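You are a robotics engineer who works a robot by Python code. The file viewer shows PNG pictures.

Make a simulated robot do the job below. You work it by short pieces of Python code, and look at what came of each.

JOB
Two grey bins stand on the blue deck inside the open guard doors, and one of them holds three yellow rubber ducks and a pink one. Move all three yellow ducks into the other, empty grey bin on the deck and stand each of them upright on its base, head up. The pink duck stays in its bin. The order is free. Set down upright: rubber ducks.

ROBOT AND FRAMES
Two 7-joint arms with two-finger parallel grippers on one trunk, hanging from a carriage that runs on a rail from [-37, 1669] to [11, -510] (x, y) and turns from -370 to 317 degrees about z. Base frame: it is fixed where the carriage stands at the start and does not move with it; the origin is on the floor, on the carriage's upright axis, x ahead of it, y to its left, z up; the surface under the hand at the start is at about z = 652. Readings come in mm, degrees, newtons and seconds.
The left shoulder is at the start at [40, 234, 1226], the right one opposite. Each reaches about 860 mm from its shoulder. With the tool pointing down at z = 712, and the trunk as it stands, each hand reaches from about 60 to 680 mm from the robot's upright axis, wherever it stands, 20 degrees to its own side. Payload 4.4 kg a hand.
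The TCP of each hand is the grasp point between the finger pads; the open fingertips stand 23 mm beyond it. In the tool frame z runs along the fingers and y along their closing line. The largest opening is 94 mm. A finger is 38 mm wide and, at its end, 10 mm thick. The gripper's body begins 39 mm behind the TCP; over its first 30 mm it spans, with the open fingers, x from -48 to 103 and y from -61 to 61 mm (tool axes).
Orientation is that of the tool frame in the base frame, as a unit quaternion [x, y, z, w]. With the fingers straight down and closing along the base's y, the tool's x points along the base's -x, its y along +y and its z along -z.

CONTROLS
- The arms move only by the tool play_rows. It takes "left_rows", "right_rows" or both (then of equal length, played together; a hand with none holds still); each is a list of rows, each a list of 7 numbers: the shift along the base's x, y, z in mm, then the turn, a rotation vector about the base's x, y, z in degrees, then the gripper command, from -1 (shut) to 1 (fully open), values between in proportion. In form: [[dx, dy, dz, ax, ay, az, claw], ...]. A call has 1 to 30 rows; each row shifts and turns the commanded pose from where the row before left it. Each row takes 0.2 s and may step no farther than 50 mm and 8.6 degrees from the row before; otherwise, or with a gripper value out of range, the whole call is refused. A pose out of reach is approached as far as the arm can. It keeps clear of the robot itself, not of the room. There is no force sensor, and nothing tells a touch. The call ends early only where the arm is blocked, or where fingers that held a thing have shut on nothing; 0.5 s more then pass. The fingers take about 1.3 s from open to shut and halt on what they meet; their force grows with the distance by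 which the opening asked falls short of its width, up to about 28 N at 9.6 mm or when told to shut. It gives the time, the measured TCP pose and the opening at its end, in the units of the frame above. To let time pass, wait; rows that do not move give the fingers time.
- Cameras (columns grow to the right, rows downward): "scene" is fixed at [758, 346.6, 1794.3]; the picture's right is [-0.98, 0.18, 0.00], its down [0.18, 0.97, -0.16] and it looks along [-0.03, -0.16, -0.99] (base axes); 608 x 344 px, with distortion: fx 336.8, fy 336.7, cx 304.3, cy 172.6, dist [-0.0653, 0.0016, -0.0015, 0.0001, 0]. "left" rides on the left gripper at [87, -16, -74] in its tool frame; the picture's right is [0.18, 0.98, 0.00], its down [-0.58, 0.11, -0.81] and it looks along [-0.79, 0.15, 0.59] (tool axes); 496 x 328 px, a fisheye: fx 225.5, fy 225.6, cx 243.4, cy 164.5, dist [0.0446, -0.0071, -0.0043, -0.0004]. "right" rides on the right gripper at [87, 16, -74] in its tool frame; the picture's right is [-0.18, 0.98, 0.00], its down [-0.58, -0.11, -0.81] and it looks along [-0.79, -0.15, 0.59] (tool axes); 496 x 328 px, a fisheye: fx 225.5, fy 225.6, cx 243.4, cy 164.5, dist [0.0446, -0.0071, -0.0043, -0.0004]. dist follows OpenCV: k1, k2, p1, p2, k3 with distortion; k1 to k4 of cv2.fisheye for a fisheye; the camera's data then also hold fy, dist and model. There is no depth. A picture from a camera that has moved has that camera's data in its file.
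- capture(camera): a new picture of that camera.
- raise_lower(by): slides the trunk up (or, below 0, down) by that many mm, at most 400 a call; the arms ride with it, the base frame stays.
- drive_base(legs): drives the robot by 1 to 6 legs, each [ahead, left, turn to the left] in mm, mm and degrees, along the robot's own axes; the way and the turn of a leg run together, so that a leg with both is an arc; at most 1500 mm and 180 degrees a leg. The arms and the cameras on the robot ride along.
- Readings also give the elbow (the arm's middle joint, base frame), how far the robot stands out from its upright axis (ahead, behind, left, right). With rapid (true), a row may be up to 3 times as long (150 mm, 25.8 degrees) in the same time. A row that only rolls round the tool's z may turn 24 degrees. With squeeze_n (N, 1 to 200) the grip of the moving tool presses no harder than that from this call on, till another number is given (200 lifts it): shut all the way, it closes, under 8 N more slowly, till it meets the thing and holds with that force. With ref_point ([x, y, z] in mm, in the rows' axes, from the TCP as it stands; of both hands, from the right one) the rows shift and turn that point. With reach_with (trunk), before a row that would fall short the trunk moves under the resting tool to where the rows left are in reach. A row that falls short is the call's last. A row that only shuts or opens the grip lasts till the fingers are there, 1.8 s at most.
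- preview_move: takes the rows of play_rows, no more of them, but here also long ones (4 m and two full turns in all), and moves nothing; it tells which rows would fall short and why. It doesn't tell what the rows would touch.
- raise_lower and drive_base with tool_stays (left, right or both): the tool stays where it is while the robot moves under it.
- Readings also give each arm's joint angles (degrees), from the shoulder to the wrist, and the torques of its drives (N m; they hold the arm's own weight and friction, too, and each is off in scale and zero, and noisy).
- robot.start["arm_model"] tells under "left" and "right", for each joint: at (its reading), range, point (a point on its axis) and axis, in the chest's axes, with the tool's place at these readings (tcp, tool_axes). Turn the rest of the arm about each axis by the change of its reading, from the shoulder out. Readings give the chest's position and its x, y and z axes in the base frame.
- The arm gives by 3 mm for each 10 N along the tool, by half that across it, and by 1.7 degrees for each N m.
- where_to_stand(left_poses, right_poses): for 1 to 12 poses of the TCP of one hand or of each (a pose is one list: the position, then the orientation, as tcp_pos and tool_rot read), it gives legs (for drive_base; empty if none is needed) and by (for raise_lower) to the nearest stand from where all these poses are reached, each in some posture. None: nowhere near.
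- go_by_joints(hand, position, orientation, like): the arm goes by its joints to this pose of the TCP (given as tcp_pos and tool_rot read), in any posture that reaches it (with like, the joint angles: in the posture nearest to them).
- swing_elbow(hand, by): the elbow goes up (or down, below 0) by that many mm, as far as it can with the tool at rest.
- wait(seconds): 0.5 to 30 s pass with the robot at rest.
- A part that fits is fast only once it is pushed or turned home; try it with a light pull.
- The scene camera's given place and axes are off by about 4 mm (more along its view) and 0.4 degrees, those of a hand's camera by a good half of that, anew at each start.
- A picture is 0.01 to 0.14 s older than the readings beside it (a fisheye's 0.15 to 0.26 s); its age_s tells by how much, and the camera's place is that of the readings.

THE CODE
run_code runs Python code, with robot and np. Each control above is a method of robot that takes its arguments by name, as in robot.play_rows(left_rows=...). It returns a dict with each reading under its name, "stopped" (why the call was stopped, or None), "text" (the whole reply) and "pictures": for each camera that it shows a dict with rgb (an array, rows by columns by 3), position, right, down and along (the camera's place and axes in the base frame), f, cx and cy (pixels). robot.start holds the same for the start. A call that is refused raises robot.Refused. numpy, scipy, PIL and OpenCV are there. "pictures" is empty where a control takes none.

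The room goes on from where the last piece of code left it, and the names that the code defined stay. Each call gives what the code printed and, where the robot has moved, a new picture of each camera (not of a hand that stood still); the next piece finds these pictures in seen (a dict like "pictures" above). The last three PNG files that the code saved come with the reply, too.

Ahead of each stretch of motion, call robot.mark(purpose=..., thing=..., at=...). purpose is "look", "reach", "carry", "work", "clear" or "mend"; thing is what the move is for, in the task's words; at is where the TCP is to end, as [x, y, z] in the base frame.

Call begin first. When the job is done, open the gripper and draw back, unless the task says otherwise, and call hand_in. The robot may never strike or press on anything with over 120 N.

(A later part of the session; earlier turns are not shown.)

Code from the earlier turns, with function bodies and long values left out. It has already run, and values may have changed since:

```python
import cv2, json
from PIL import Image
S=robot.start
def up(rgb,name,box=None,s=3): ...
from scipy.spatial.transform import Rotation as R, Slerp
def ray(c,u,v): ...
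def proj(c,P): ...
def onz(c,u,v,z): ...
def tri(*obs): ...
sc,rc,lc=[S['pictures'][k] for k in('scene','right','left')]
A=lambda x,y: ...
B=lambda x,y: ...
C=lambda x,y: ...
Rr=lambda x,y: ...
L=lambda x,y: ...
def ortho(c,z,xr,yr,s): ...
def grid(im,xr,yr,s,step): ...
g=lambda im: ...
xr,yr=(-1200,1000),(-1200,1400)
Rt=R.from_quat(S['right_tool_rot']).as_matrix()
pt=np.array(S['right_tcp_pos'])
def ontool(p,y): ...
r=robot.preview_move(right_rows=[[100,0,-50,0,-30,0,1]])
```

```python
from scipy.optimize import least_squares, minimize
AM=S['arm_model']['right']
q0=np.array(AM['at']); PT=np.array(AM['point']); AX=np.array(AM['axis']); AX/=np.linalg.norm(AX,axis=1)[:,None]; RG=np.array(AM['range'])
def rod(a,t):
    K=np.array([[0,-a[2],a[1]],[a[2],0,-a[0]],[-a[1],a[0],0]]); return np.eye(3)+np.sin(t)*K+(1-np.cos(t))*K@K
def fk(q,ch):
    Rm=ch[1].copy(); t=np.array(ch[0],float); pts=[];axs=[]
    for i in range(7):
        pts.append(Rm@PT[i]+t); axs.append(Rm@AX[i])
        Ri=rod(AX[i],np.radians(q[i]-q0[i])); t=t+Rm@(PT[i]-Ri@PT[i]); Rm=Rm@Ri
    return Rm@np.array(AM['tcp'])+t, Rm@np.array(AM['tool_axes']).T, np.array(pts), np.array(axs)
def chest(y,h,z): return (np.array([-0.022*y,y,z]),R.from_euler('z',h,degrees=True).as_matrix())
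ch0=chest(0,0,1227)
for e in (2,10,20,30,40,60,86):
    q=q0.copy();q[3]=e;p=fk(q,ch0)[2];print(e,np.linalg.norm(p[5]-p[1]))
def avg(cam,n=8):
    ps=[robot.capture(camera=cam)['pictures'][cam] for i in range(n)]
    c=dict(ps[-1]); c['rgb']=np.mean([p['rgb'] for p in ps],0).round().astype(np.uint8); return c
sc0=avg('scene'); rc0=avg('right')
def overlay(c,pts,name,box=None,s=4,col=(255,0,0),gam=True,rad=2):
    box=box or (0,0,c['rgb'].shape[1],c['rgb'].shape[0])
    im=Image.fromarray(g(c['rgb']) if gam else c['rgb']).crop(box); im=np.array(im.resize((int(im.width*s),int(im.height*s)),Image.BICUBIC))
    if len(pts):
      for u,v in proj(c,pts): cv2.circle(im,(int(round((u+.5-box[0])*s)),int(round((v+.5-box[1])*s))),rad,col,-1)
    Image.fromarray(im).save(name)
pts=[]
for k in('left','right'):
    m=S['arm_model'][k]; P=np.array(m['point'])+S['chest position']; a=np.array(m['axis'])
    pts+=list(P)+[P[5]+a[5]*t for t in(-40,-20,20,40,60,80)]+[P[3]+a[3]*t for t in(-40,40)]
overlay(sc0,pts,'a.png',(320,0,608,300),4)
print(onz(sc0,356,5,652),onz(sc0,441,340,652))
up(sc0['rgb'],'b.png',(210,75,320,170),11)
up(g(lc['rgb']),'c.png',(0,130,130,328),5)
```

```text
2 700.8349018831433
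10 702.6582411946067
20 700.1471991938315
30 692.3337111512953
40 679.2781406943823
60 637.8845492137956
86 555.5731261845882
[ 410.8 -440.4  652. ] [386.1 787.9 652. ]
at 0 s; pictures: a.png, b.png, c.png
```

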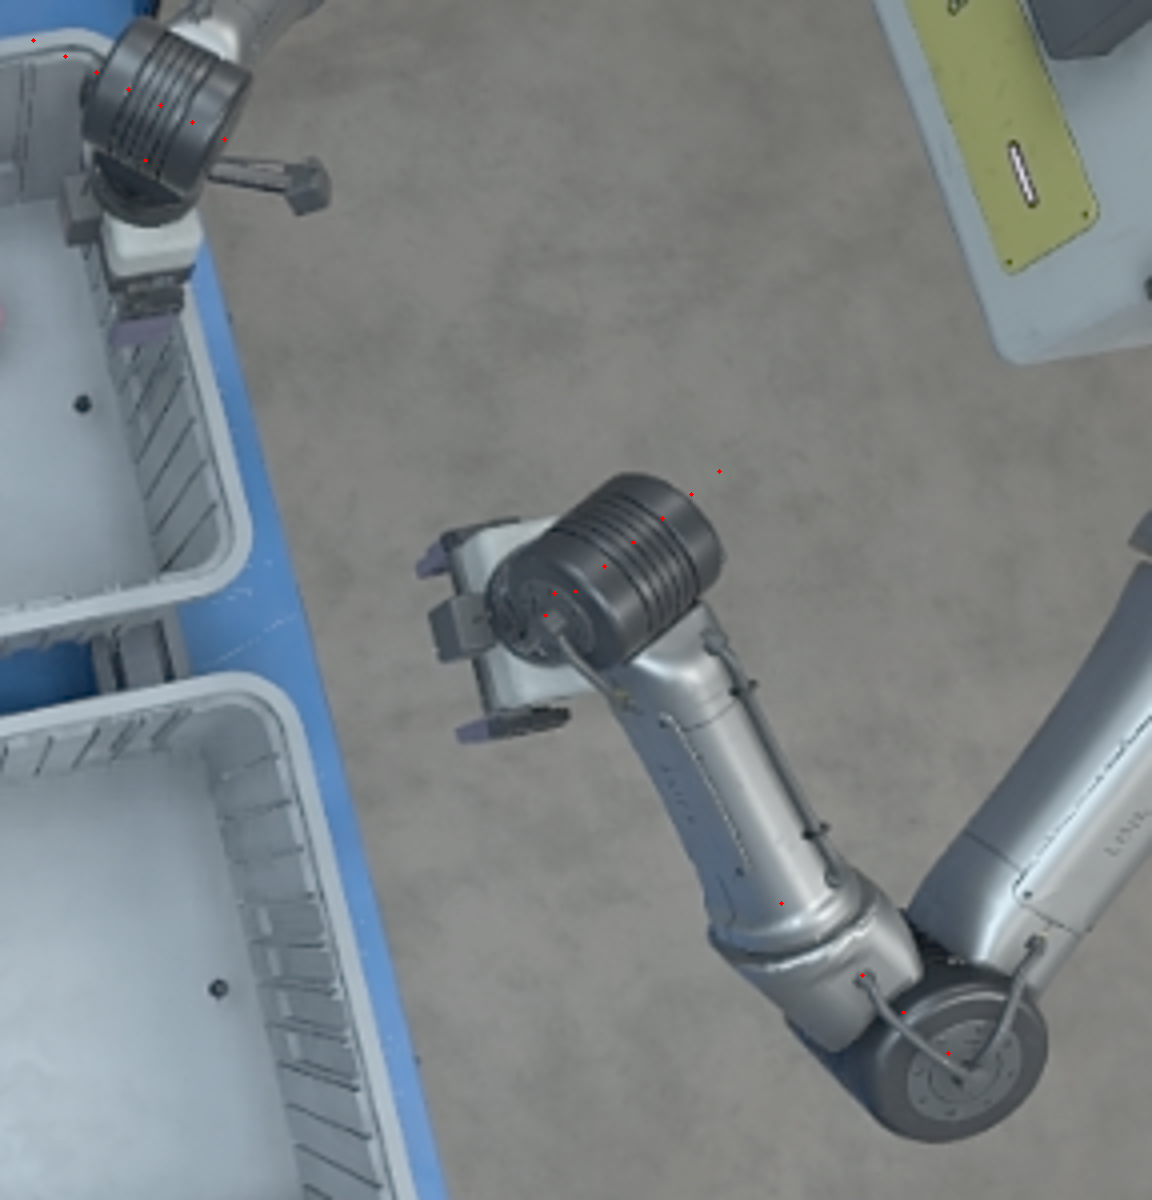

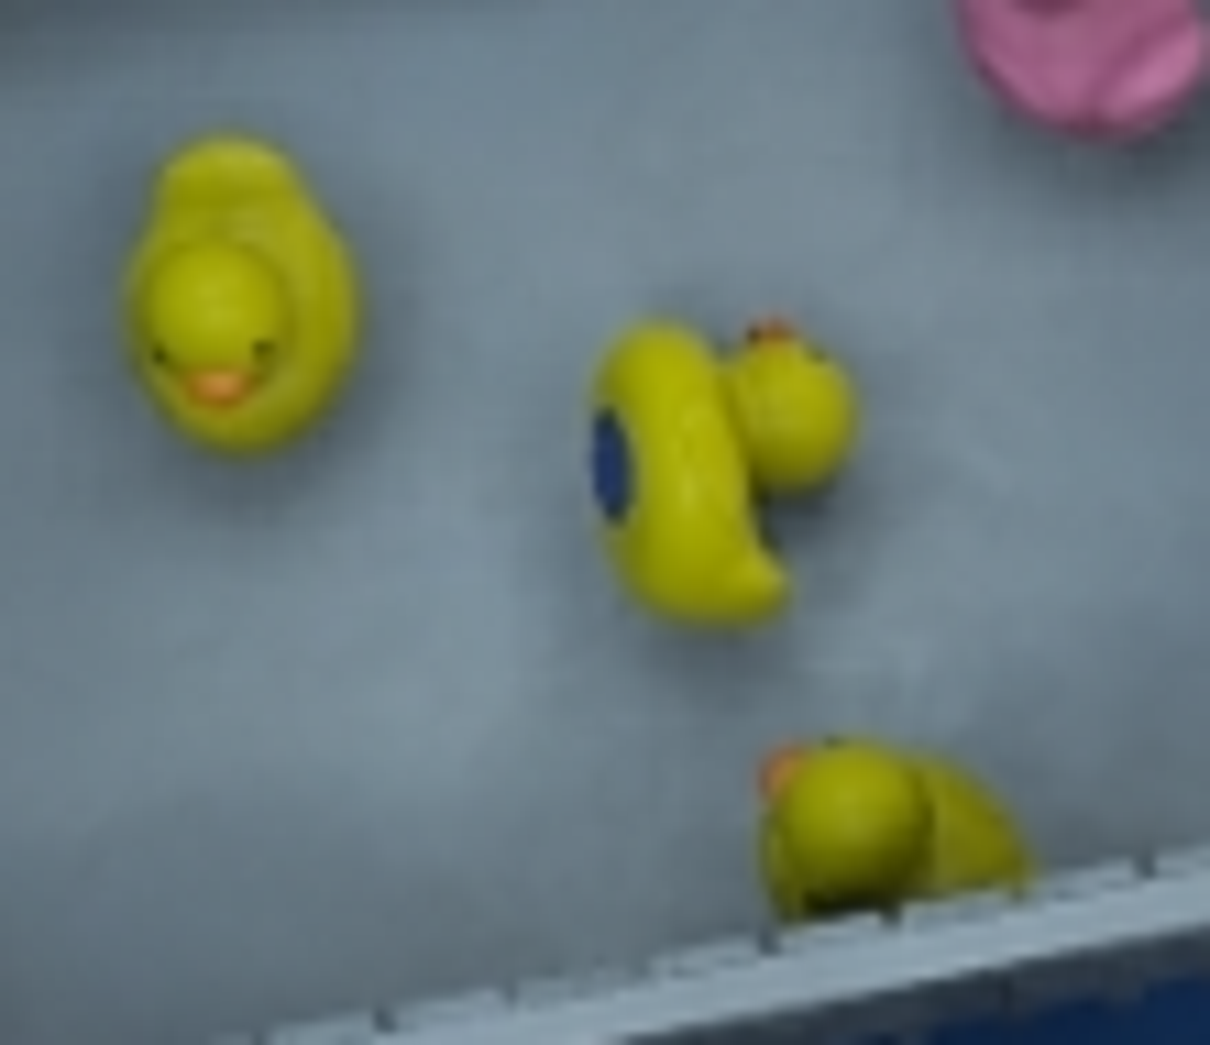

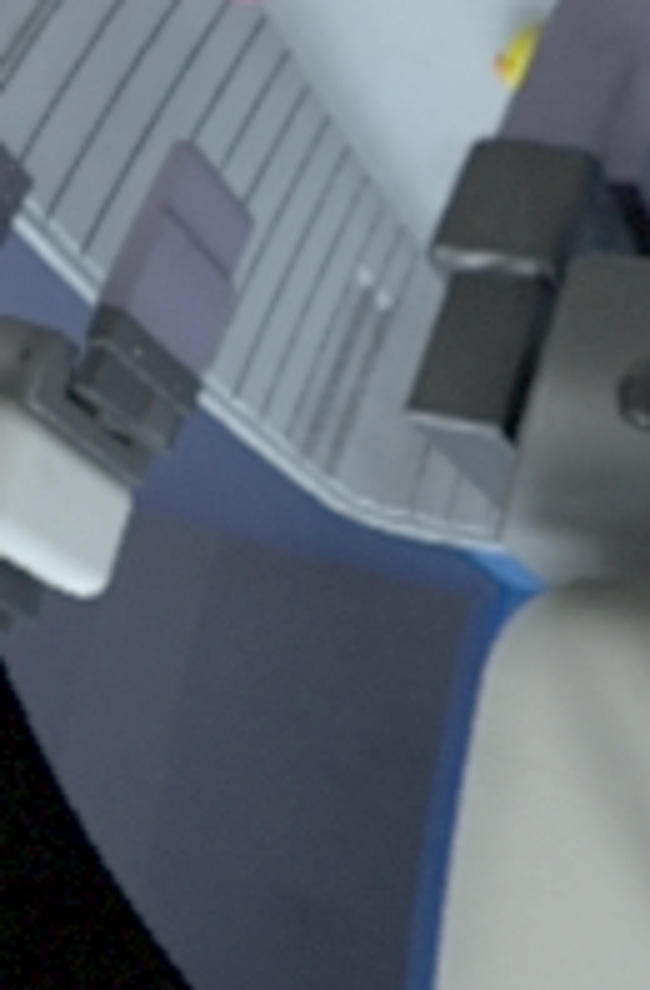

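```python
FZ=701; RZ=882
def unit(v): v=np.array(v,float); return v/np.linalg.norm(v)
RD=R.from_quat([0,1,0,0])
def ori(cam_az,pitch=0,lean=0):
    # camera side toward azimuth cam_az; pitch>0: the wrist leans toward the camera side; lean>0: wrist leans toward tool +y
    return R.from_euler('z',cam_az-180,degrees=True)*RD*R.from_euler('y',-pitch,degrees=True)*R.from_euler('x',lean,degrees=True)
def ikstep(q,ch,p,Rm,it=30):
    q=q.copy()
    for _ in range(it):
        t,Rc,P,Aa=fk(q,ch)
        e=np.r_[(p-t)/300,R.from_matrix(Rm@Rc.T).as_rotvec()]
        if np.linalg.norm(e)<5e-4: break
        J=np.vstack([np.cross(Aa,t-P).T/300,Aa.T])
        w=np.ones(7)
        for k in range(3):
            dq=np.degrees(w*((J*w).T@np.linalg.solve((J*w)@(J*w).T+1e-3*np.eye(6),e)))
            bad=((q+dq<RG[:,0])|(q+dq>RG[:,1]))&(w>0)
            if not bad.any():break
            w[bad]=0
        q=np.clip(q+dq*min(1,10/max(abs(dq).max(),1e-9)),RG[:,0],RG[:,1])
    return q,np.linalg.norm(e)*300
def boxd(P,lo,hi):
    d=np.maximum(np.array(lo)-P,P-np.array(hi)); return np.linalg.norm(np.maximum(d,0),axis=-1)+np.minimum(d.max(-1),0)
BOX={}
for n,(x0,x1,y0,y1) in dict(b1=(503,1092,-283,166),b2=(493,1083,229,677)).items():
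    w=26
    BOX[n+'near']=((x0,y0,650),(x0+w,y1,RZ));BOX[n+'far']=((x1-w,y0,650),(x1,y1,RZ))
    BOX[n+'right']=((x0,y0,650),(x1,y0+w,RZ));BOX[n+'left']=((x0,y1-w,650),(x1,y1,RZ)); BOX[n+'floor']=((x0,y0,600),(x1,y1,FZ))
BOX['doorR']=((370,-1200,0),(415,-420,2200));BOX['doorL']=((350,780,0),(400,1500,2200))
def boxpts(lo,hi,n=4): return np.stack(np.meshgrid(*[np.linspace(a,b,n) for a,b in zip(lo,hi)]),-1).reshape(-1,3)
def handpts(w):
    return dict(fing=np.vstack([boxpts((-19,s*w/2,0),(19,s*(w/2+10),23)) for s in(1,-1)]+[boxpts((-19,s*w/2,-58),(19,s*(w/2+14),0)) for s in(1,-1)]),
      body=np.vstack([boxpts((-27,-50,-100),(27,50,-39),6),boxpts((-48,-22,-85),(-27,22,-45))]),cam=boxpts((72,-2,-98),(108,34,-60)))
def clear(q,ch,w=60,ducks=()):
    t,Rc,P,Aa=fk(q,ch); out={}
    parts={k:(v@Rc.T+t,0) for k,v in handpts(w).items()}
    parts['wrist']=(np.array([P[5]+Aa[5]*22,P[5]-Aa[5]*22,P[6]]),47)
    s=np.linspace(0,1,14)
    parts['fore']=(P[3]+np.outer(s,P[5]-P[3]),np.interp(s,[0,.15,.4,1],[68,55,40,36])); parts['upper']=(P[1]+np.outer(s,P[3]-P[1]),52)
    for k,(X,r) in parts.items():
        ds={n:(boxd(X,*b)-r).min() for n,b in BOX.items()}
        for i,(c,rr) in enumerate(ducks): ds['duck%d'%i]=(np.linalg.norm(X-np.array(c),axis=1)-rr-r).min()
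        n=min(ds,key=ds.get); out[k]=(round(ds[n]),n)
    return out
def swivel(q,ch):
    P=fk(q,ch)[2]; a=unit(P[5]-P[1]); e=P[3]-P[1]; e-=a*(e@a); d=np.array([0,0,-1.]); d=unit(d-a*(d@a))
    return np.degrees(np.arctan2(e@np.cross(d,a),e@d))
def simulate(q,st,p,r,legs,verbose=True):
    p=np.array(p,float); st=np.array(st,float)
    for name,st2,p2,r2 in legs:
        st2=st if st2 is None else np.array(st2,float); p2=p if p2 is None else np.array(p2,float); r2=r if r2 is None else r2
        sl=Slerp([0,1],R.concatenate([r,r2])); worst={}; em=0
        for s in np.linspace(0,1,13)[1:]:
            ch=chest(*(st+(st2-st)*s)); q,e=ikstep(q,ch,p+(p2-p)*s,sl(s).as_matrix()); em=max(em,e)
            for k,v in clear(q,ch).items():
                if k not in worst or v<worst[k]: worst[k]=v
        st,p,r=st2,p2,r2
        print(name,'q',q.round(),'err',round(em,1),'sw',round(swivel(q,ch)),'elb',fk(q,ch)[2][3].round(),{k:v for k,v in worst.items() if v[0]<45})
    return q
HC=np.array([766,95,758.]);HA=np.array([924,-92,758.]);HB=np.array([764,-41,723.])
at=lambda H,r,back=12,dx=0: np.array(H,float)+r.apply([dx,0,-back])
rC=ori(300,20); rA=ori(302,-30,12); rB=ori(180,23); 
print(rC.apply([0,0,-1]).round(2).tolist(),rA.apply([0,0,-1]).round(2).tolist())
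for y,h in ((90,55),(50,70)):
    print(y,h)
    rAp=ori(332,-30,12)
    qB=simulate(q0,(0,0,1227),S['right_tcp_pos'],RD,[('pre',None,(655,20,965),ori(240,20)),('drive',(y,h,1227),None,None),('overC',None,(766,55,900),rC),('C',None,at(HC,rC),rC),('up',None,(760,60,990),None),('over',None,(630,410,990),None),('put',None,(620,410,770),None),
      ('up',None,(660,380,940),None),('overA',None,(860,-40,940),rA),('A',(y,h,1157),at(HA,rA),rA),('up',(y,h,1227),(870,-20,990),None),('over',None,(800,345,990),rAp),('put',None,(800,345,770),None),('up',None,(780,345,940),None),('overB',None,(730,-30,940),rB),('B',None,at(HB,rB),None)])
```

```text
[0.17, -0.3, 0.94] [-0.44, 0.3, 0.85]
90 55
pre q [ 61.   4. -52.  62.  53. -84. -16.] err 0.0 sw 46 elb [ 378. -233. 1063.] {}
drive q [  2. 116. -50. 115.  96. -19.   6.] err 0.1 sw 140 elb [ 506. -200. 1368.] {}
overC q [ 24.  80. -41.  71. 108. -68. -85.] err 0.1 sw 99 elb [ 544. -175. 1159.] {'fing': (43, 'b1left')}
C q [ 28.  62. -44.  50.  99. -65. -94.] err 0.0 sw 91 elb [ 539. -101. 1064.] {'fing': (6, 'b1left'), 'body': (12, 'b1left'), 'wrist': (33, 'b1left')}
up q [ 28.  87. -38.  79. 110. -74. -79.] err 0.0 sw 97 elb [ 541. -193. 1205.] {'fing': (9, 'b1left'), 'body': (14, 'b1left'), 'wrist': (36, 'b1left')}
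over q [ 57.  44. -46.  77.  76. -87. -42.] err 0.0 sw 61 elb [ 555.   56. 1088.] {}
put q [ 45.  33. -50.  55.  71. -66. -58.] err 0.0 sw 63 elb [ 505.   81. 1009.] {'fing': (41, 'b2floor'), 'cam': (21, 'b2right'), 'fore': (32, 'b2right')}
up q [ 52.  46. -46.  73.  76. -83. -50.] err 0.0 sw 64 elb [ 553.   34. 1075.] {'cam': (11, 'b2right'), 'fore': (42, 'b2right')}
overA q [ 36.  84. -55.  74.  56. -68. -69.] err 0.0 sw 103 elb [ 546. -181. 1185.] {'fing': (29, 'b1left')}
A q [ 38.  67. -55.  37.  57. -52. -89.] err 0.0 sw 99 elb [ 555. -106. 1033.] {'fing': (31, 'b1floor')}
up q [ 42.  83. -52.  74.  55. -76. -73.] err 0.0 sw 95 elb [ 550. -173. 1189.] {}
over q [ 64.  45. -57.  64.  37. -84. -87.] err 0.0 sw 69 elb [ 564.   62. 1117.] {}
put q [ 55.  27. -60.  25.  32. -53. -89.] err 0.0 sw 71 elb [ 500.  146. 1043.] {'fing': (33, 'b2floor'), 'body': (35, 'b2right'), 'cam': (18, 'b2right'), 'fore': (37, 'b2right')}
up q [ 59.  44. -58.  66.  35. -82. -82.] err 0.1 sw 71 elb [ 558.   56. 1093.] {'fing': (42, 'b2right'), 'body': (35, 'b2right'), 'cam': (18, 'b2right'), 'fore': (44, 'b2right')}
overB q [  4. 108. -48. 106.  65. -36.  85.] err 0.0 sw 134 elb [ 519. -208. 1320.] {'fing': (16, 'b2right')}
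B q [  4.  76. -47.  75.  53. -34.  74.] err 0.0 sw 120 elb [ 522. -193. 1115.] {'fing': (4, 'b1floor')}
50 70
pre q [ 61.   4. -52.  62.  53. -84. -16.] err 0.0 sw 46 elb [ 378. -233. 1063.] {}
drive q [ 17. 124. -79. 119. 101.  -7.   4.] err 0.1 sw 152 elb [ 525. -151. 1402.] {}
overC q [ 60.  99. -99.  77. 131. -52. -94.] err 0.0 sw 126 elb [ 575. -148. 1239.] {'fing': (43, 'b1left')}
C q [  51.   80. -109.   59.  153.  -42. -110.] err 0.0 sw 142 elb [ 597.  -56. 1161.] {'fing': (6, 'b1left'), 'body': (12, 'b1left'), 'wrist': (33, 'b1left')}
up q [ 65. 107. -89.  84. 121. -64. -83.] err 0.0 sw 113 elb [ 554. -184. 1260.] {'fing': (9, 'b1left'), 'body': (14, 'b1left'), 'wrist': (36, 'b1left')}
over q [ 71.  68. -77.  85.  95. -68. -37.] err 0.0 sw 90 elb [ 604.   42. 1179.] {}
put q [ 53.  55. -81.  65.  97. -46. -50.] err 0.0 sw 100 elb [ 571.   89. 1086.] {'fing': (41, 'b2floor'), 'cam': (21, 'b2right')}
up q [ 65.  70. -78.  81.  98. -62. -45.] err 0.0 sw 94 elb [ 603.   25. 1167.] {'cam': (11, 'b2right')}
overA q [ 55. 102. -92.  80.  66. -56. -59.] err 0.0 sw 124 elb [ 570. -157. 1253.] {'fing': (29, 'b1left')}
A q [  46.   85. -105.   47.   91.  -34.  -75.] err 0.0 sw 146 elb [ 594.  -82. 1107.] {'fing': (31, 'b1floor')}
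up q [ 60. 103. -87.  80.  66. -65. -65.] err 0.0 sw 115 elb [ 567. -162. 1255.] {}
over q [ 70.  67. -77.  73.  52. -78. -74.] err 0.0 sw 90 elb [ 602.   49. 1173.] {}
put q [ 53.  50. -81.  44.  50. -53. -71.] err 0.0 sw 101 elb [ 557.  118. 1072.] {'fing': (33, 'b2floor'), 'body': (35, 'b2right'), 'cam': (18, 'b2right'), 'fore': (39, 'b2right')}
up q [ 65.  66. -78.  75.  50. -75. -69.] err 0.0 sw 94 elb [ 600.   50. 1157.] {'fing': (42, 'b2right'), 'body': (35, 'b2right'), 'cam': (18, 'b2right')}
overB q [ 55. 117. -98. 110.  62. -40.  83.] err 0.1 sw 129 elb [ 518. -224. 1306.] {'fing': (16, 'b2right')}
B q [  56.   87. -130.   80.   32.  -15.  126.] err 0.1 sw 160 elb [ 591.  -99. 1187.] {'fing': (4, 'b1floor')}
at 0 s; pictures: none, as the robot has not moved
```

```python
from scipy.ndimage import uniform_filter1d
last=S; claw=1.0
cw=lambda w: w/47.-1
def cur(): return np.array(last['right_tcp_pos'],float),R.from_quat(last['right_tool_rot'])
def curch(): return (np.array(last['chest position'],float),np.array(last['chest axes'],float).T)
def curq(): return np.array(last['right_joint angles'],float)
def plan(wps,smooth=0.5,wmax=38):
    # wps: (pos, rot, claw, speed mm/s); None keeps the value
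    p,r=cur(); c=claw; P=[p];Q=[r.as_quat()];Cc=[c]; dt=0.01
    for p2,r2,c2,v in wps:
        p2=p if p2 is None else np.array(p2,float); r2=r if r2 is None else r2; c2=c if c2 is None else c2
        rv=(r2*r.inv()).as_rotvec(); T=max(np.linalg.norm(p2-p)/v,np.degrees(np.linalg.norm(rv))/wmax,0.05); n=int(np.ceil(T/dt))
        for s in np.arange(1,n+1)/n:
            P.append(p+(p2-p)*s); qq=(R.from_rotvec(rv*s)*r).as_quat(); Q.append(qq if qq@Q[-1]>0 else -qq); Cc.append(c+(c2-c)*s)
        p,r,c=p2,r2,c2
    X=np.c_[P,Q,Cc]; k=int(smooth/dt)//2
    X=np.vstack([np.repeat(X[:1],k,0),X,np.repeat(X[-1:],k,0)]); X=uniform_filter1d(X,2*k+1,axis=0,mode='nearest')
    n=int(np.ceil((len(X)-1)*dt/0.2)); X=X[np.round(np.linspace(0,len(X)-1,n+1)).astype(int)]
    Rs=R.from_quat(X[:,3:7])
    rows=[[*(X[i+1,:3]-X[i,:3]),*np.degrees((Rs[i+1]*Rs[i].inv()).as_rotvec()),np.clip(X[i+1,7],-1,1)] for i in range(n)]
    return [[float(a) for a in r_] for r_ in rows],X
def check(pl,ducks=(),held=None,w=None):
    rows,X=pl; q=curq(); ch=curch(); worst={}; em=0
    for i,x in enumerate(X):
        Rm=R.from_quat(x[3:7]).as_matrix(); q,e=ikstep(q,ch,x[:3],Rm); em=max(em,e)
        cl=clear(q,ch,w or (x[7]+1)*47,ducks)
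        if held is not None:
            H=held@Rm.T+x[:3]; ds={n:boxd(H,*b).min() for n,b in BOX.items() if 'floor' not in n}
            for j,(c,rr) in enumerate(ducks): ds['duck%d'%j]=(np.linalg.norm(H-np.array(c),axis=1)-rr).min()
            n=min(ds,key=ds.get); cl['held']=(round(ds[n]),n)
        for k,v in cl.items():
            if k not in worst or v<worst[k][:2]: worst[k]=v+(i,)
    print(len(rows),'rows; q',q.round(),'ikerr',round(em,1),worst); print(robot.preview_move(right_rows=rows[:30])['text'])
def note(r):
    global last; last=r
    print('stopped:',r['stopped'],'t',r['t'],'tcp',r['right_tcp_pos'],'w',r['right_gripper_width'],'q',r['right_joint angles'],'elbow',r['right_elbow'],'chest',r['chest position'],r['robot x, y, heading'])
    print('swivel',round(swivel(curq(),curch())),'fk err',fk(curq(),curch())[0]-cur()[0],clear(curq(),curch(),r['right_gripper_width']))
def go(pl,**kw):
    global claw
    rows,X=pl; assert len(rows)<=30
    r=robot.play_rows(right_rows=rows,**kw); claw=rows[-1][6]; note(r)
    print('pose err',cur()[0]-X[-1,:3],np.degrees((cur()[1]*R.from_quat(X[-1,3:7]).inv()).as_rotvec())); return r
pl=plan([((660,20,965),ori(240,18),cw(66),180)]); check(pl)
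if 'every row is in reach' in robot.preview_move(right_rows=pl[0])['text']:
    robot.mark(purpose='reach',thing='yellow duck by the bin wall',at=[660,20,965])
    r=go(pl); print(r['text'])
```

```text
11 rows; q [ 63.   2. -53.  59.  53. -85. -17.] ikerr 0.1 {'fing': (61, 'b1near', 0), 'body': (122, 'b1near', 0), 'cam': (113, 'b1near', 9), 'wrist': (146, 'b1near', 0), 'fore': (77, 'doorR', 0), 'upper': (93, 'doorR', 0)}
every row is in reach
stopped: None t 2.7 tcp [658.9, 21.0, 966.1] w 65.9 q [64.8, 4.3, -58.5, 60.1, 57.7, -82.3, -14.5] elbow [388.6, -235.6, 1085.0] chest [0.4, 0.3, 1227.1] [0.1, -3.8, -0.2]
swivel 53 fk err [-0.6 -0.3  0.5] {'fing': (102, 'b1left'), 'body': (131, 'b1near'), 'cam': (114, 'b1near'), 'wrist': (170, 'b1near'), 'fore': (116, 'doorR'), 'upper': (132, 'doorR')}
pose err [-1.1  1.   1.1] [ 0.2 -0.2 -0.2]
t: 2.7
left_tcp_pos: [409.0, 242.2, 1005.8]
left_tool_rot: [0.0, 1.0, 0.0, 0.0]
left_gripper_width: 93.8
left_joint angles: [45.4, 48.8, -45.8, 126.4, 71.0, -111.7, 62.8]
left_joint torques: [19.08, 5.6, 8.23, 1.95, -0.08, 0.11, 0.01]
left_elbow: [239.6, 500.9, 1058.0]
right_tcp_pos: [658.9, 21.0, 966.1]
right_tool_rot: [-0.492, 0.856, 0.079, 0.138]
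right_gripper_width: 65.9
right_joint angles: [64.8, 4.3, -58.5, 60.1, 57.7, -82.3, -14.5]
right_joint torques: [24.88, -2.14, 5.91, 5.4, -0.17, 0.31, 0.02]
right_elbow: [388.6, -235.6, 1085.0]
right joints allow a turn about the tool's z of: [210.0, -160.0]
trunk travel left (down, up): [-363.0, 407.0]
robot x, y, heading: [0.1, -3.8, -0.2]
stands out: [709.0, 94.0, 582.0, 320.0]
chest position: [0.4, 0.3, 1227.1]
chest axes: [[1.0, 0.0, 0.0], [0.0, 1.0, 0.0], [0.0, 0.0, 1.0]]
at 3 s; pictures: scene, right
```

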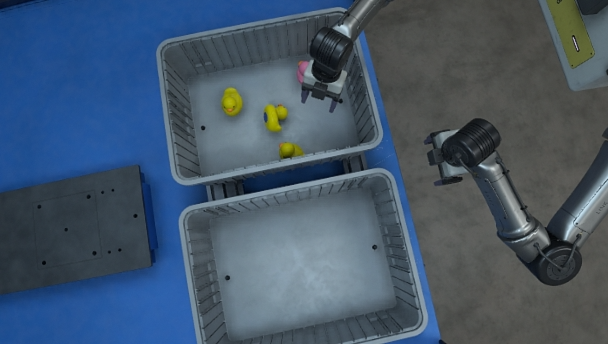

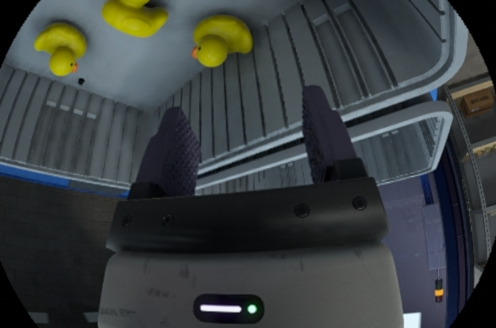

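```python
rc1=avg('right',5)
overlay(rc1,[HC,HA,HB],'a.png',(0,0,280,130),5)
overlay(rc1,[],'b.png',None,3)
```

```text
at 3 s; pictures: a.png, b.png
```

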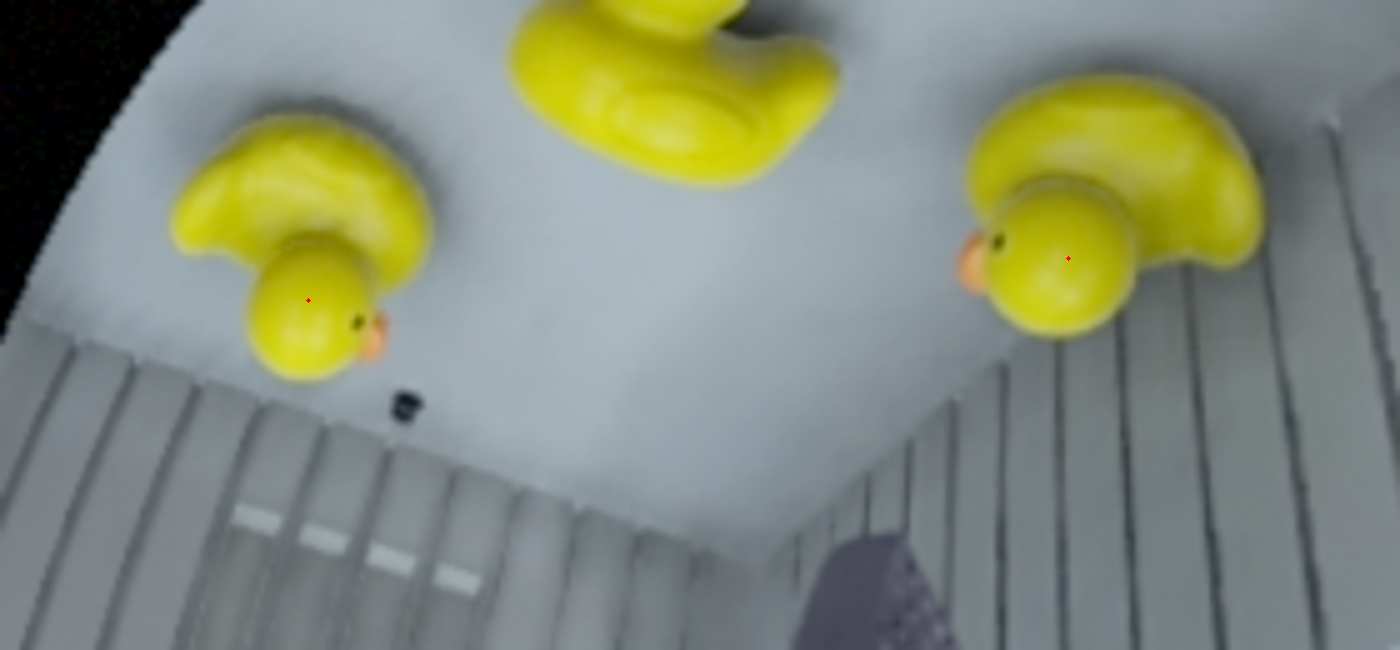

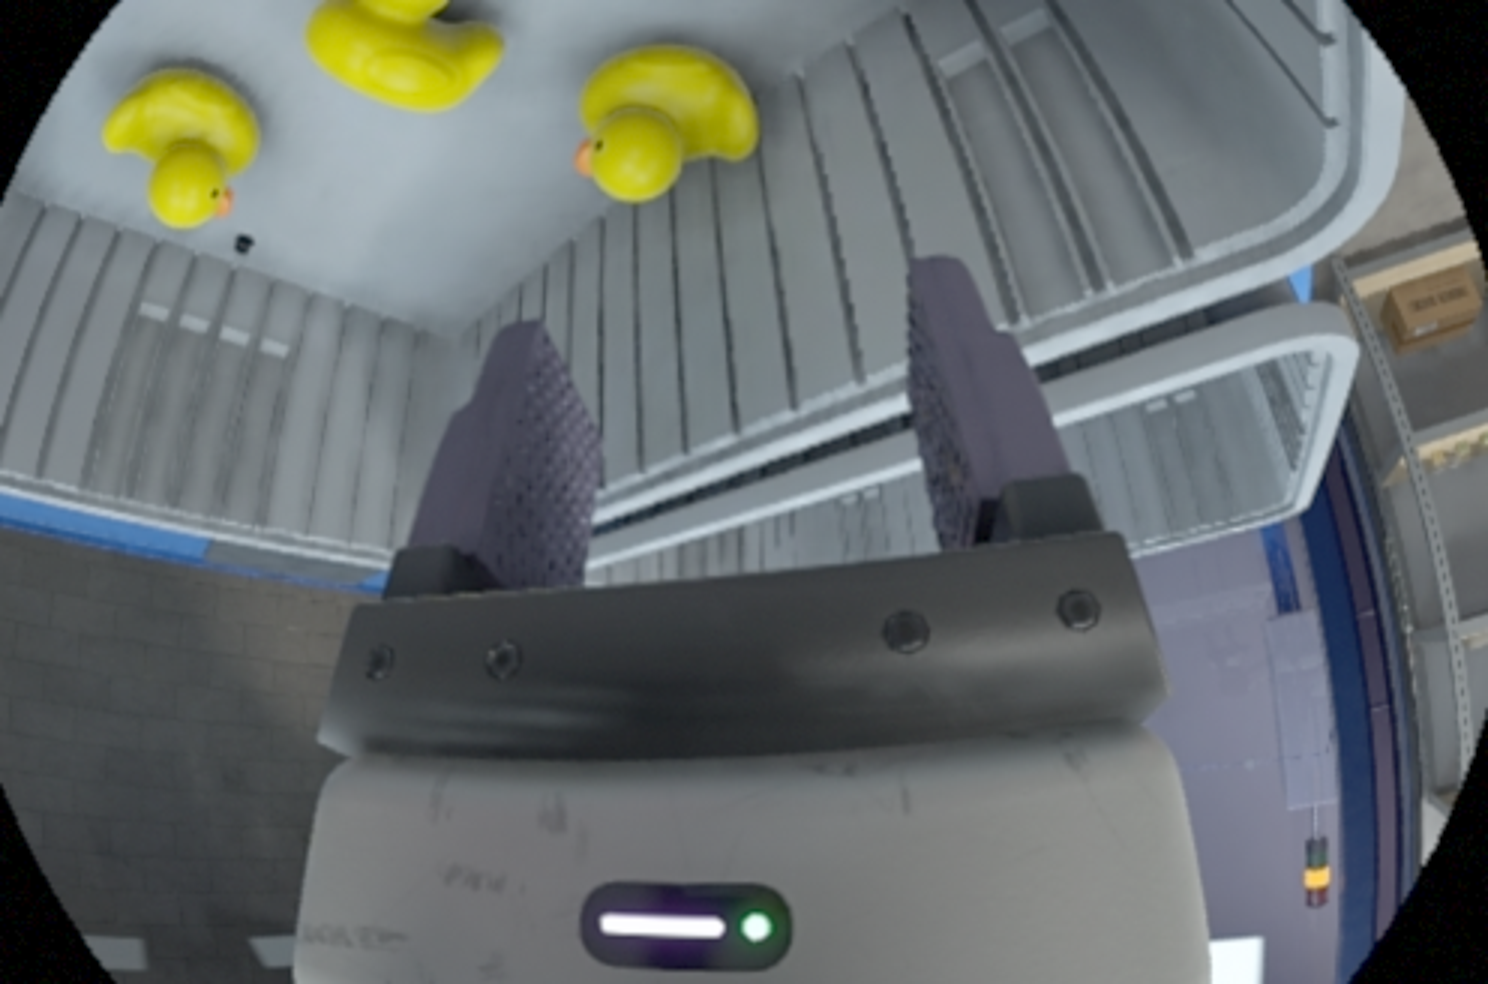

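```python
D=lambda x,y:(rc1,x/5-.5,y/5-.5); E=lambda x,y:(rc1,x/3-.5,y/3-.5); B2=lambda x,y:(sc0,210+x/11-.5,75+y/11-.5)
print('C head',tri(B2(856,818),D(1060,259)),'beak',tri(B2(778,770),D(968,264)))
print('A head',tri(B2(217,316),D(311,309),C(601,755)),'beak',tri(B2(218,393),D(378,338),C(654,760)))
print('hole',tri(B(24,663),C(702,771),D(406,406)))
for p in [(1330,125),(1005,362),(955,400),(910,438),(868,475)]: print('wall foot',onz(*D(*p),701))
for p in [(642,470),(736,432),(862,380),(1020,325),(1190,255)]: print('wall top',onz(*E(*p),872))
print('C tail',onz(*D(1250,230),747),'chest',onz(*D(968,185),724))
pose=lambda p,r:[*map(float,p),*map(float,r.as_quat())]
print(robot.where_to_stand(right_poses=[pose(at(HA,rA),rA),pose(at(HC,rC),rC),pose((620,420,770),rC),pose((780,360,770),ori(332,-30,12))])['text'])
```

```text
C head (array([766. ,  93.1, 759.5]), [np.float64(0.9), np.float64(0.9)]) beak (array([785.6,  74.9, 759.4]), [np.float64(0.9), np.float64(0.9)])
A head (array([924.7, -90.8, 757.4]), [np.float64(0.7), np.float64(2.5), np.float64(2.5)]) beak (array([927.1, -65.9, 759.5]), [np.float64(1.0), np.float64(1.2), np.float64(0.8)])
hole (array([1033.9,  -43.7,  706.1]), [np.float64(1.6), np.float64(2.3), np.float64(2.2)])
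wall foot [701.8 146.5 701. ]
wall foot [863.7 151.7 701. ]
wall foot [895.6 151.7 701. ]
wall foot [928.8 152.9 701. ]
wall foot [963.4 154.5 701. ]
wall top [860.8 184.9 872. ]
wall top [788.9 183.6 872. ]
wall top [712.8 180.3 872. ]
wall top [638.9 183.1 872. ]
wall top [565.5 176.1 872. ]
C tail [726.8 131.5 747. ] chest [787.5  72.  724. ]
legs: [[0.0, 0.0, 90.0]]
by: -300.0
at 3 s; pictures: scene
```

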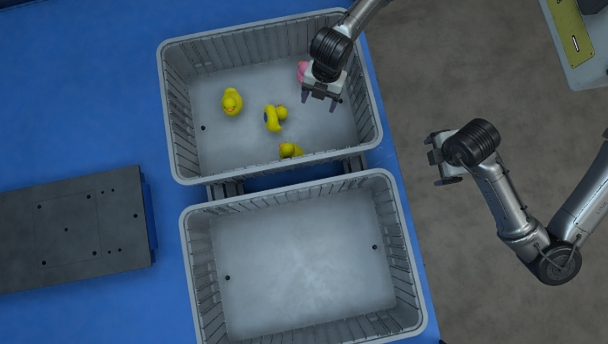

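```python
robot.mark(purpose='reach',thing='yellow duck by the bin wall',at=[659,21,966])
r=robot.drive_base(legs=[[0,60,62]],tool_stays='right'); note(r); print(r['text'])
overlay(rc1,[],'a.png',(190,110,320,200),10)
overlay(sc0,[],'b.png',(240,145,330,205),14)
```

```text
stopped: None t 11.8 tcp [658.5, 22.2, 965.2] w 65.9 q [16.6, 115.6, -62.5, 116.8, 91.3, -23.4, 12.6] elbow [522.0, -207.3, 1362.6] chest [-1.5, 49.9, 1226.8] [-2.3, 45.4, 62.1]
swivel 138 fk err [-0.7  1.1  0.3] {'fing': (100, 'b1left'), 'body': (130, 'b1near'), 'cam': (114, 'b1near'), 'wrist': (170, 'b1near'), 'fore': (168, 'doorR'), 'upper': (184, 'doorR')}
t: 11.8
left_tcp_pos: [-25.0, 523.3, 1006.1]
left_tool_rot: [-0.517, 0.856, 0.0, 0.0]
left_gripper_width: 93.8
left_joint angles: [45.3, 48.8, -45.8, 126.4, 71.0, -111.6, 62.8]
left_joint torques: [19.56, 5.48, 8.0, 2.07, -0.11, 0.05, 0.01]
left_elbow: [-329.9, 498.4, 1059.3]
right_tcp_pos: [658.5, 22.2, 965.2]
right_tool_rot: [-0.497, 0.853, 0.078, 0.136]
right_gripper_width: 65.9
right_joint angles: [16.6, 115.6, -62.5, 116.8, 91.3, -23.4, 12.6]
right_joint torques: [5.23, 17.09, 5.64, -0.72, -0.15, 0.34, -0.07]
right_elbow: [522.0, -207.3, 1362.6]
trunk travel left (down, up): [-364.0, 406.0]
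robot x, y, heading: [-2.3, 45.4, 62.1]
stands out: [461.0, 94.0, 582.0, 665.0]
chest position: [-1.5, 49.9, 1226.8]
chest axes: [[0.4664, 0.8846, 0.0002], [-0.8846, 0.4664, -0.0001], [-0.0001, -0.0001, 1.0]]
at 12 s; pictures: scene, left, a.png, b.png
```

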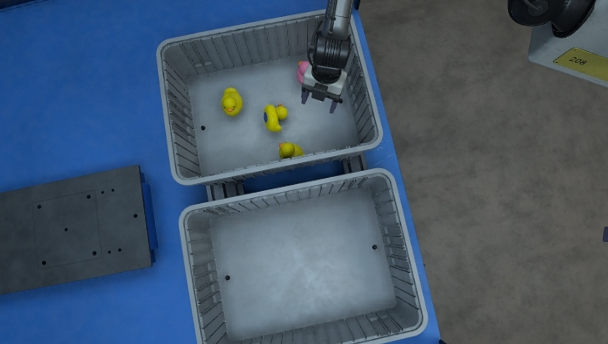

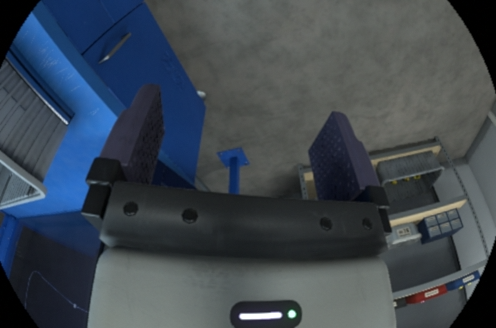

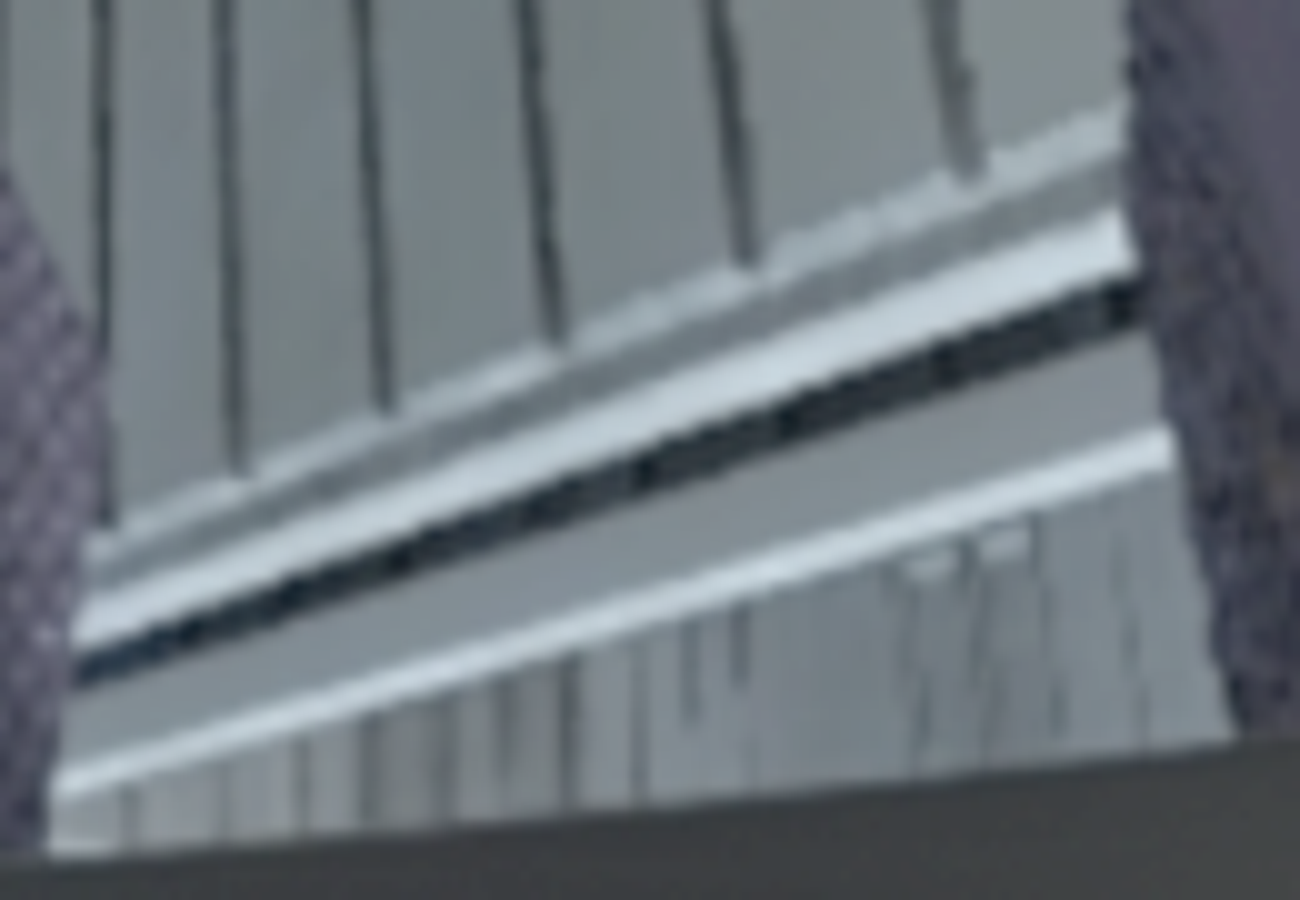

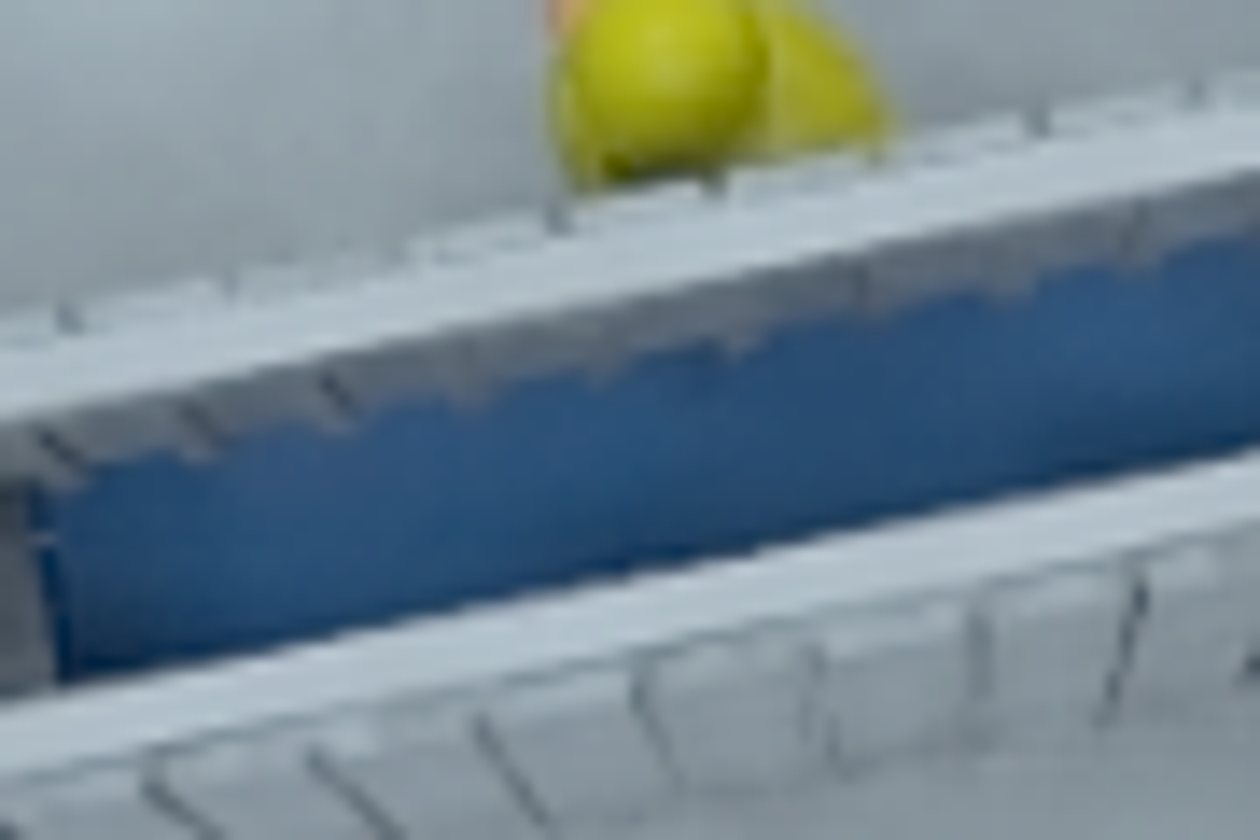

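```python
def yz(a,b):
    (o1,d1),(o2,d2)=ray(*a),ray(*b); t=np.linalg.solve(np.array([d1[1:],-d2[1:]]).T,(o2-o1)[1:]); return o1+d1*t[0],o2+d2*t[1]
F=lambda x,y:(rc1,190+x/10-.5,110+y/10-.5); G=lambda x,y:(sc0,240+x/14-.5,145+y/14-.5)
print('b1 ledge',yz(F(650,290),G(480,222)),'b1 outer',yz(F(650,432),G(480,330)),'b2 outer',yz(F(650,580),G(480,604)))
RZ=897
for k in list(BOX):
    if k[0]=='b' and 'floor' not in k: lo,hi=BOX[k]; BOX[k]=(lo,(hi[0],hi[1],RZ))
BOX['b1left']=((503,143,650),(1092,172,RZ)); BOX['b1right']=((503,-280,650),(1092,-240,RZ)); BOX['b2right']=((493,229,650),(1083,260,RZ)); BOX['b2left']=((493,638,650),(1083,672,RZ))
HC=np.array([766,93,759.]); HA=np.array([924.5,-91,759.])
dB=[((797,-30,735),38),((790,-5,730),30),((764,-41,723),23)]; dP=[((660,-166,760),24),((645,-150,725),42),((622,-128,742),25)]; dA=[((924,-91,759),24),((922,-105,725),42),((917,-142,745),24)]
rC=ori(303,20)
gC=at(HC,rC,11,-2); print(gC)
pre=gC+rC.apply([0,0,-60])
pl=plan([((770,45,880),rC,None,170),(pre,None,None,120)]); check(pl,dB+dP+dA)
pl2=plan([((770,45,880),rC,None,170),(pre,None,None,120),(gC,None,None,60)]); check(pl2,dB+dP+dA)
```

```text
b1 ledge (array([746. , 150.3, 888.8]), array([806.6, 150.3, 888.8])) b1 outer (array([764.4, 173.1, 897. ]), array([809.8, 173.1, 897. ])) b2 outer (array([805.1, 225.8, 897.8]), array([818.7, 225.8, 897.8]))
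[767.   91.4 770. ]
14 rows; q [ 35.  78. -67.  61. 121. -58. -95.] ikerr 0.1 {'fing': (24, 'b1left', 14), 'body': (31, 'b1left', 14), 'cam': (76, 'duck0', 14), 'wrist': (57, 'b1left', 14), 'fore': (105, 'b1left', 14), 'upper': (183, 'doorR', 3)}
every row is in reach
19 rows; q [ 34.  71. -68.  54. 121. -55. -98.] ikerr 0.1 {'fing': (7, 'b1left', 18), 'body': (14, 'b1left', 19), 'cam': (17, 'duck0', 19), 'wrist': (35, 'b1left', 19), 'fore': (65, 'b1left', 19), 'upper': (164, 'b1near', 19)}
every row is in reach
at 12 s; pictures: scene
```

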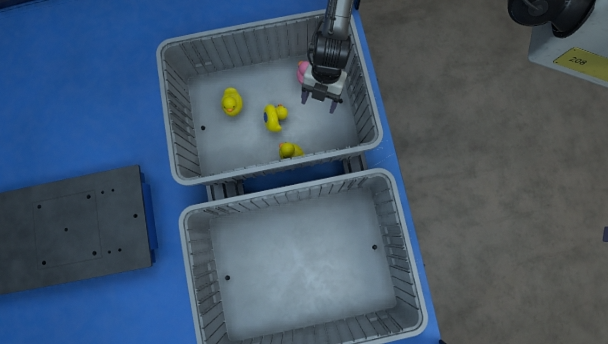

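```python
gC=at(HC,rC,9,-2); pre=gC+rC.apply([0,0,-50])
pl=plan([((770,48,880),rC,cw(62),170),(pre,None,None,120)]); check(pl,dB+dP+dA)
robot.mark(purpose='reach',thing='yellow duck by the bin wall',at=gC.tolist())
go(pl); rc2=avg('right',4)
def ring(c,H,rad,n=40):
    d=np.array(H)-c['position']; Ld=np.linalg.norm(d); d=d/Ld; a=unit(np.cross(d,[0.3,0.1,1])); b=np.cross(d,a); t=np.linspace(0,2*np.pi,n,endpoint=False)
    return np.array(H)-d*rad**2/Ld+rad*np.sqrt(1-(rad/Ld)**2)*(np.outer(np.cos(t),a)+np.outer(np.sin(t),b))
overlay(rc2,ring(rc2,HC,22),'a.png',None,3)
```

```text
14 rows; q [ 35.  77. -67.  59. 121. -57. -96.] ikerr 0.1 {'fing': (21, 'b1left', 14), 'body': (28, 'b1left', 14), 'cam': (64, 'duck0', 14), 'wrist': (51, 'b1left', 14), 'fore': (96, 'b1left', 14), 'upper': (184, 'doorR', 0)}
every row is in reach
stopped: None t 15.0 tcp [774.5, 79.2, 815.9] w 63.3 q [33.6, 76.7, -65.4, 60.3, 119.5, -56.8, -94.6] elbow [576.2, -125.5, 1142.6] chest [-1.6, 49.7, 1226.8] [-2.3, 45.4, 62.1]
swivel 113 fk err [-0.5  0.8 -0.5] {'fing': (19, 'b1left'), 'body': (26, 'b1left'), 'cam': (134, 'b1floor'), 'wrist': (49, 'b1left'), 'fore': (94, 'b1left'), 'upper': (195, 'b1near')}
pose err [-1.5  1.5  0.8] [-0.1 -0.2 -0.1]
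at 15 s; pictures: scene, right, a.png
```

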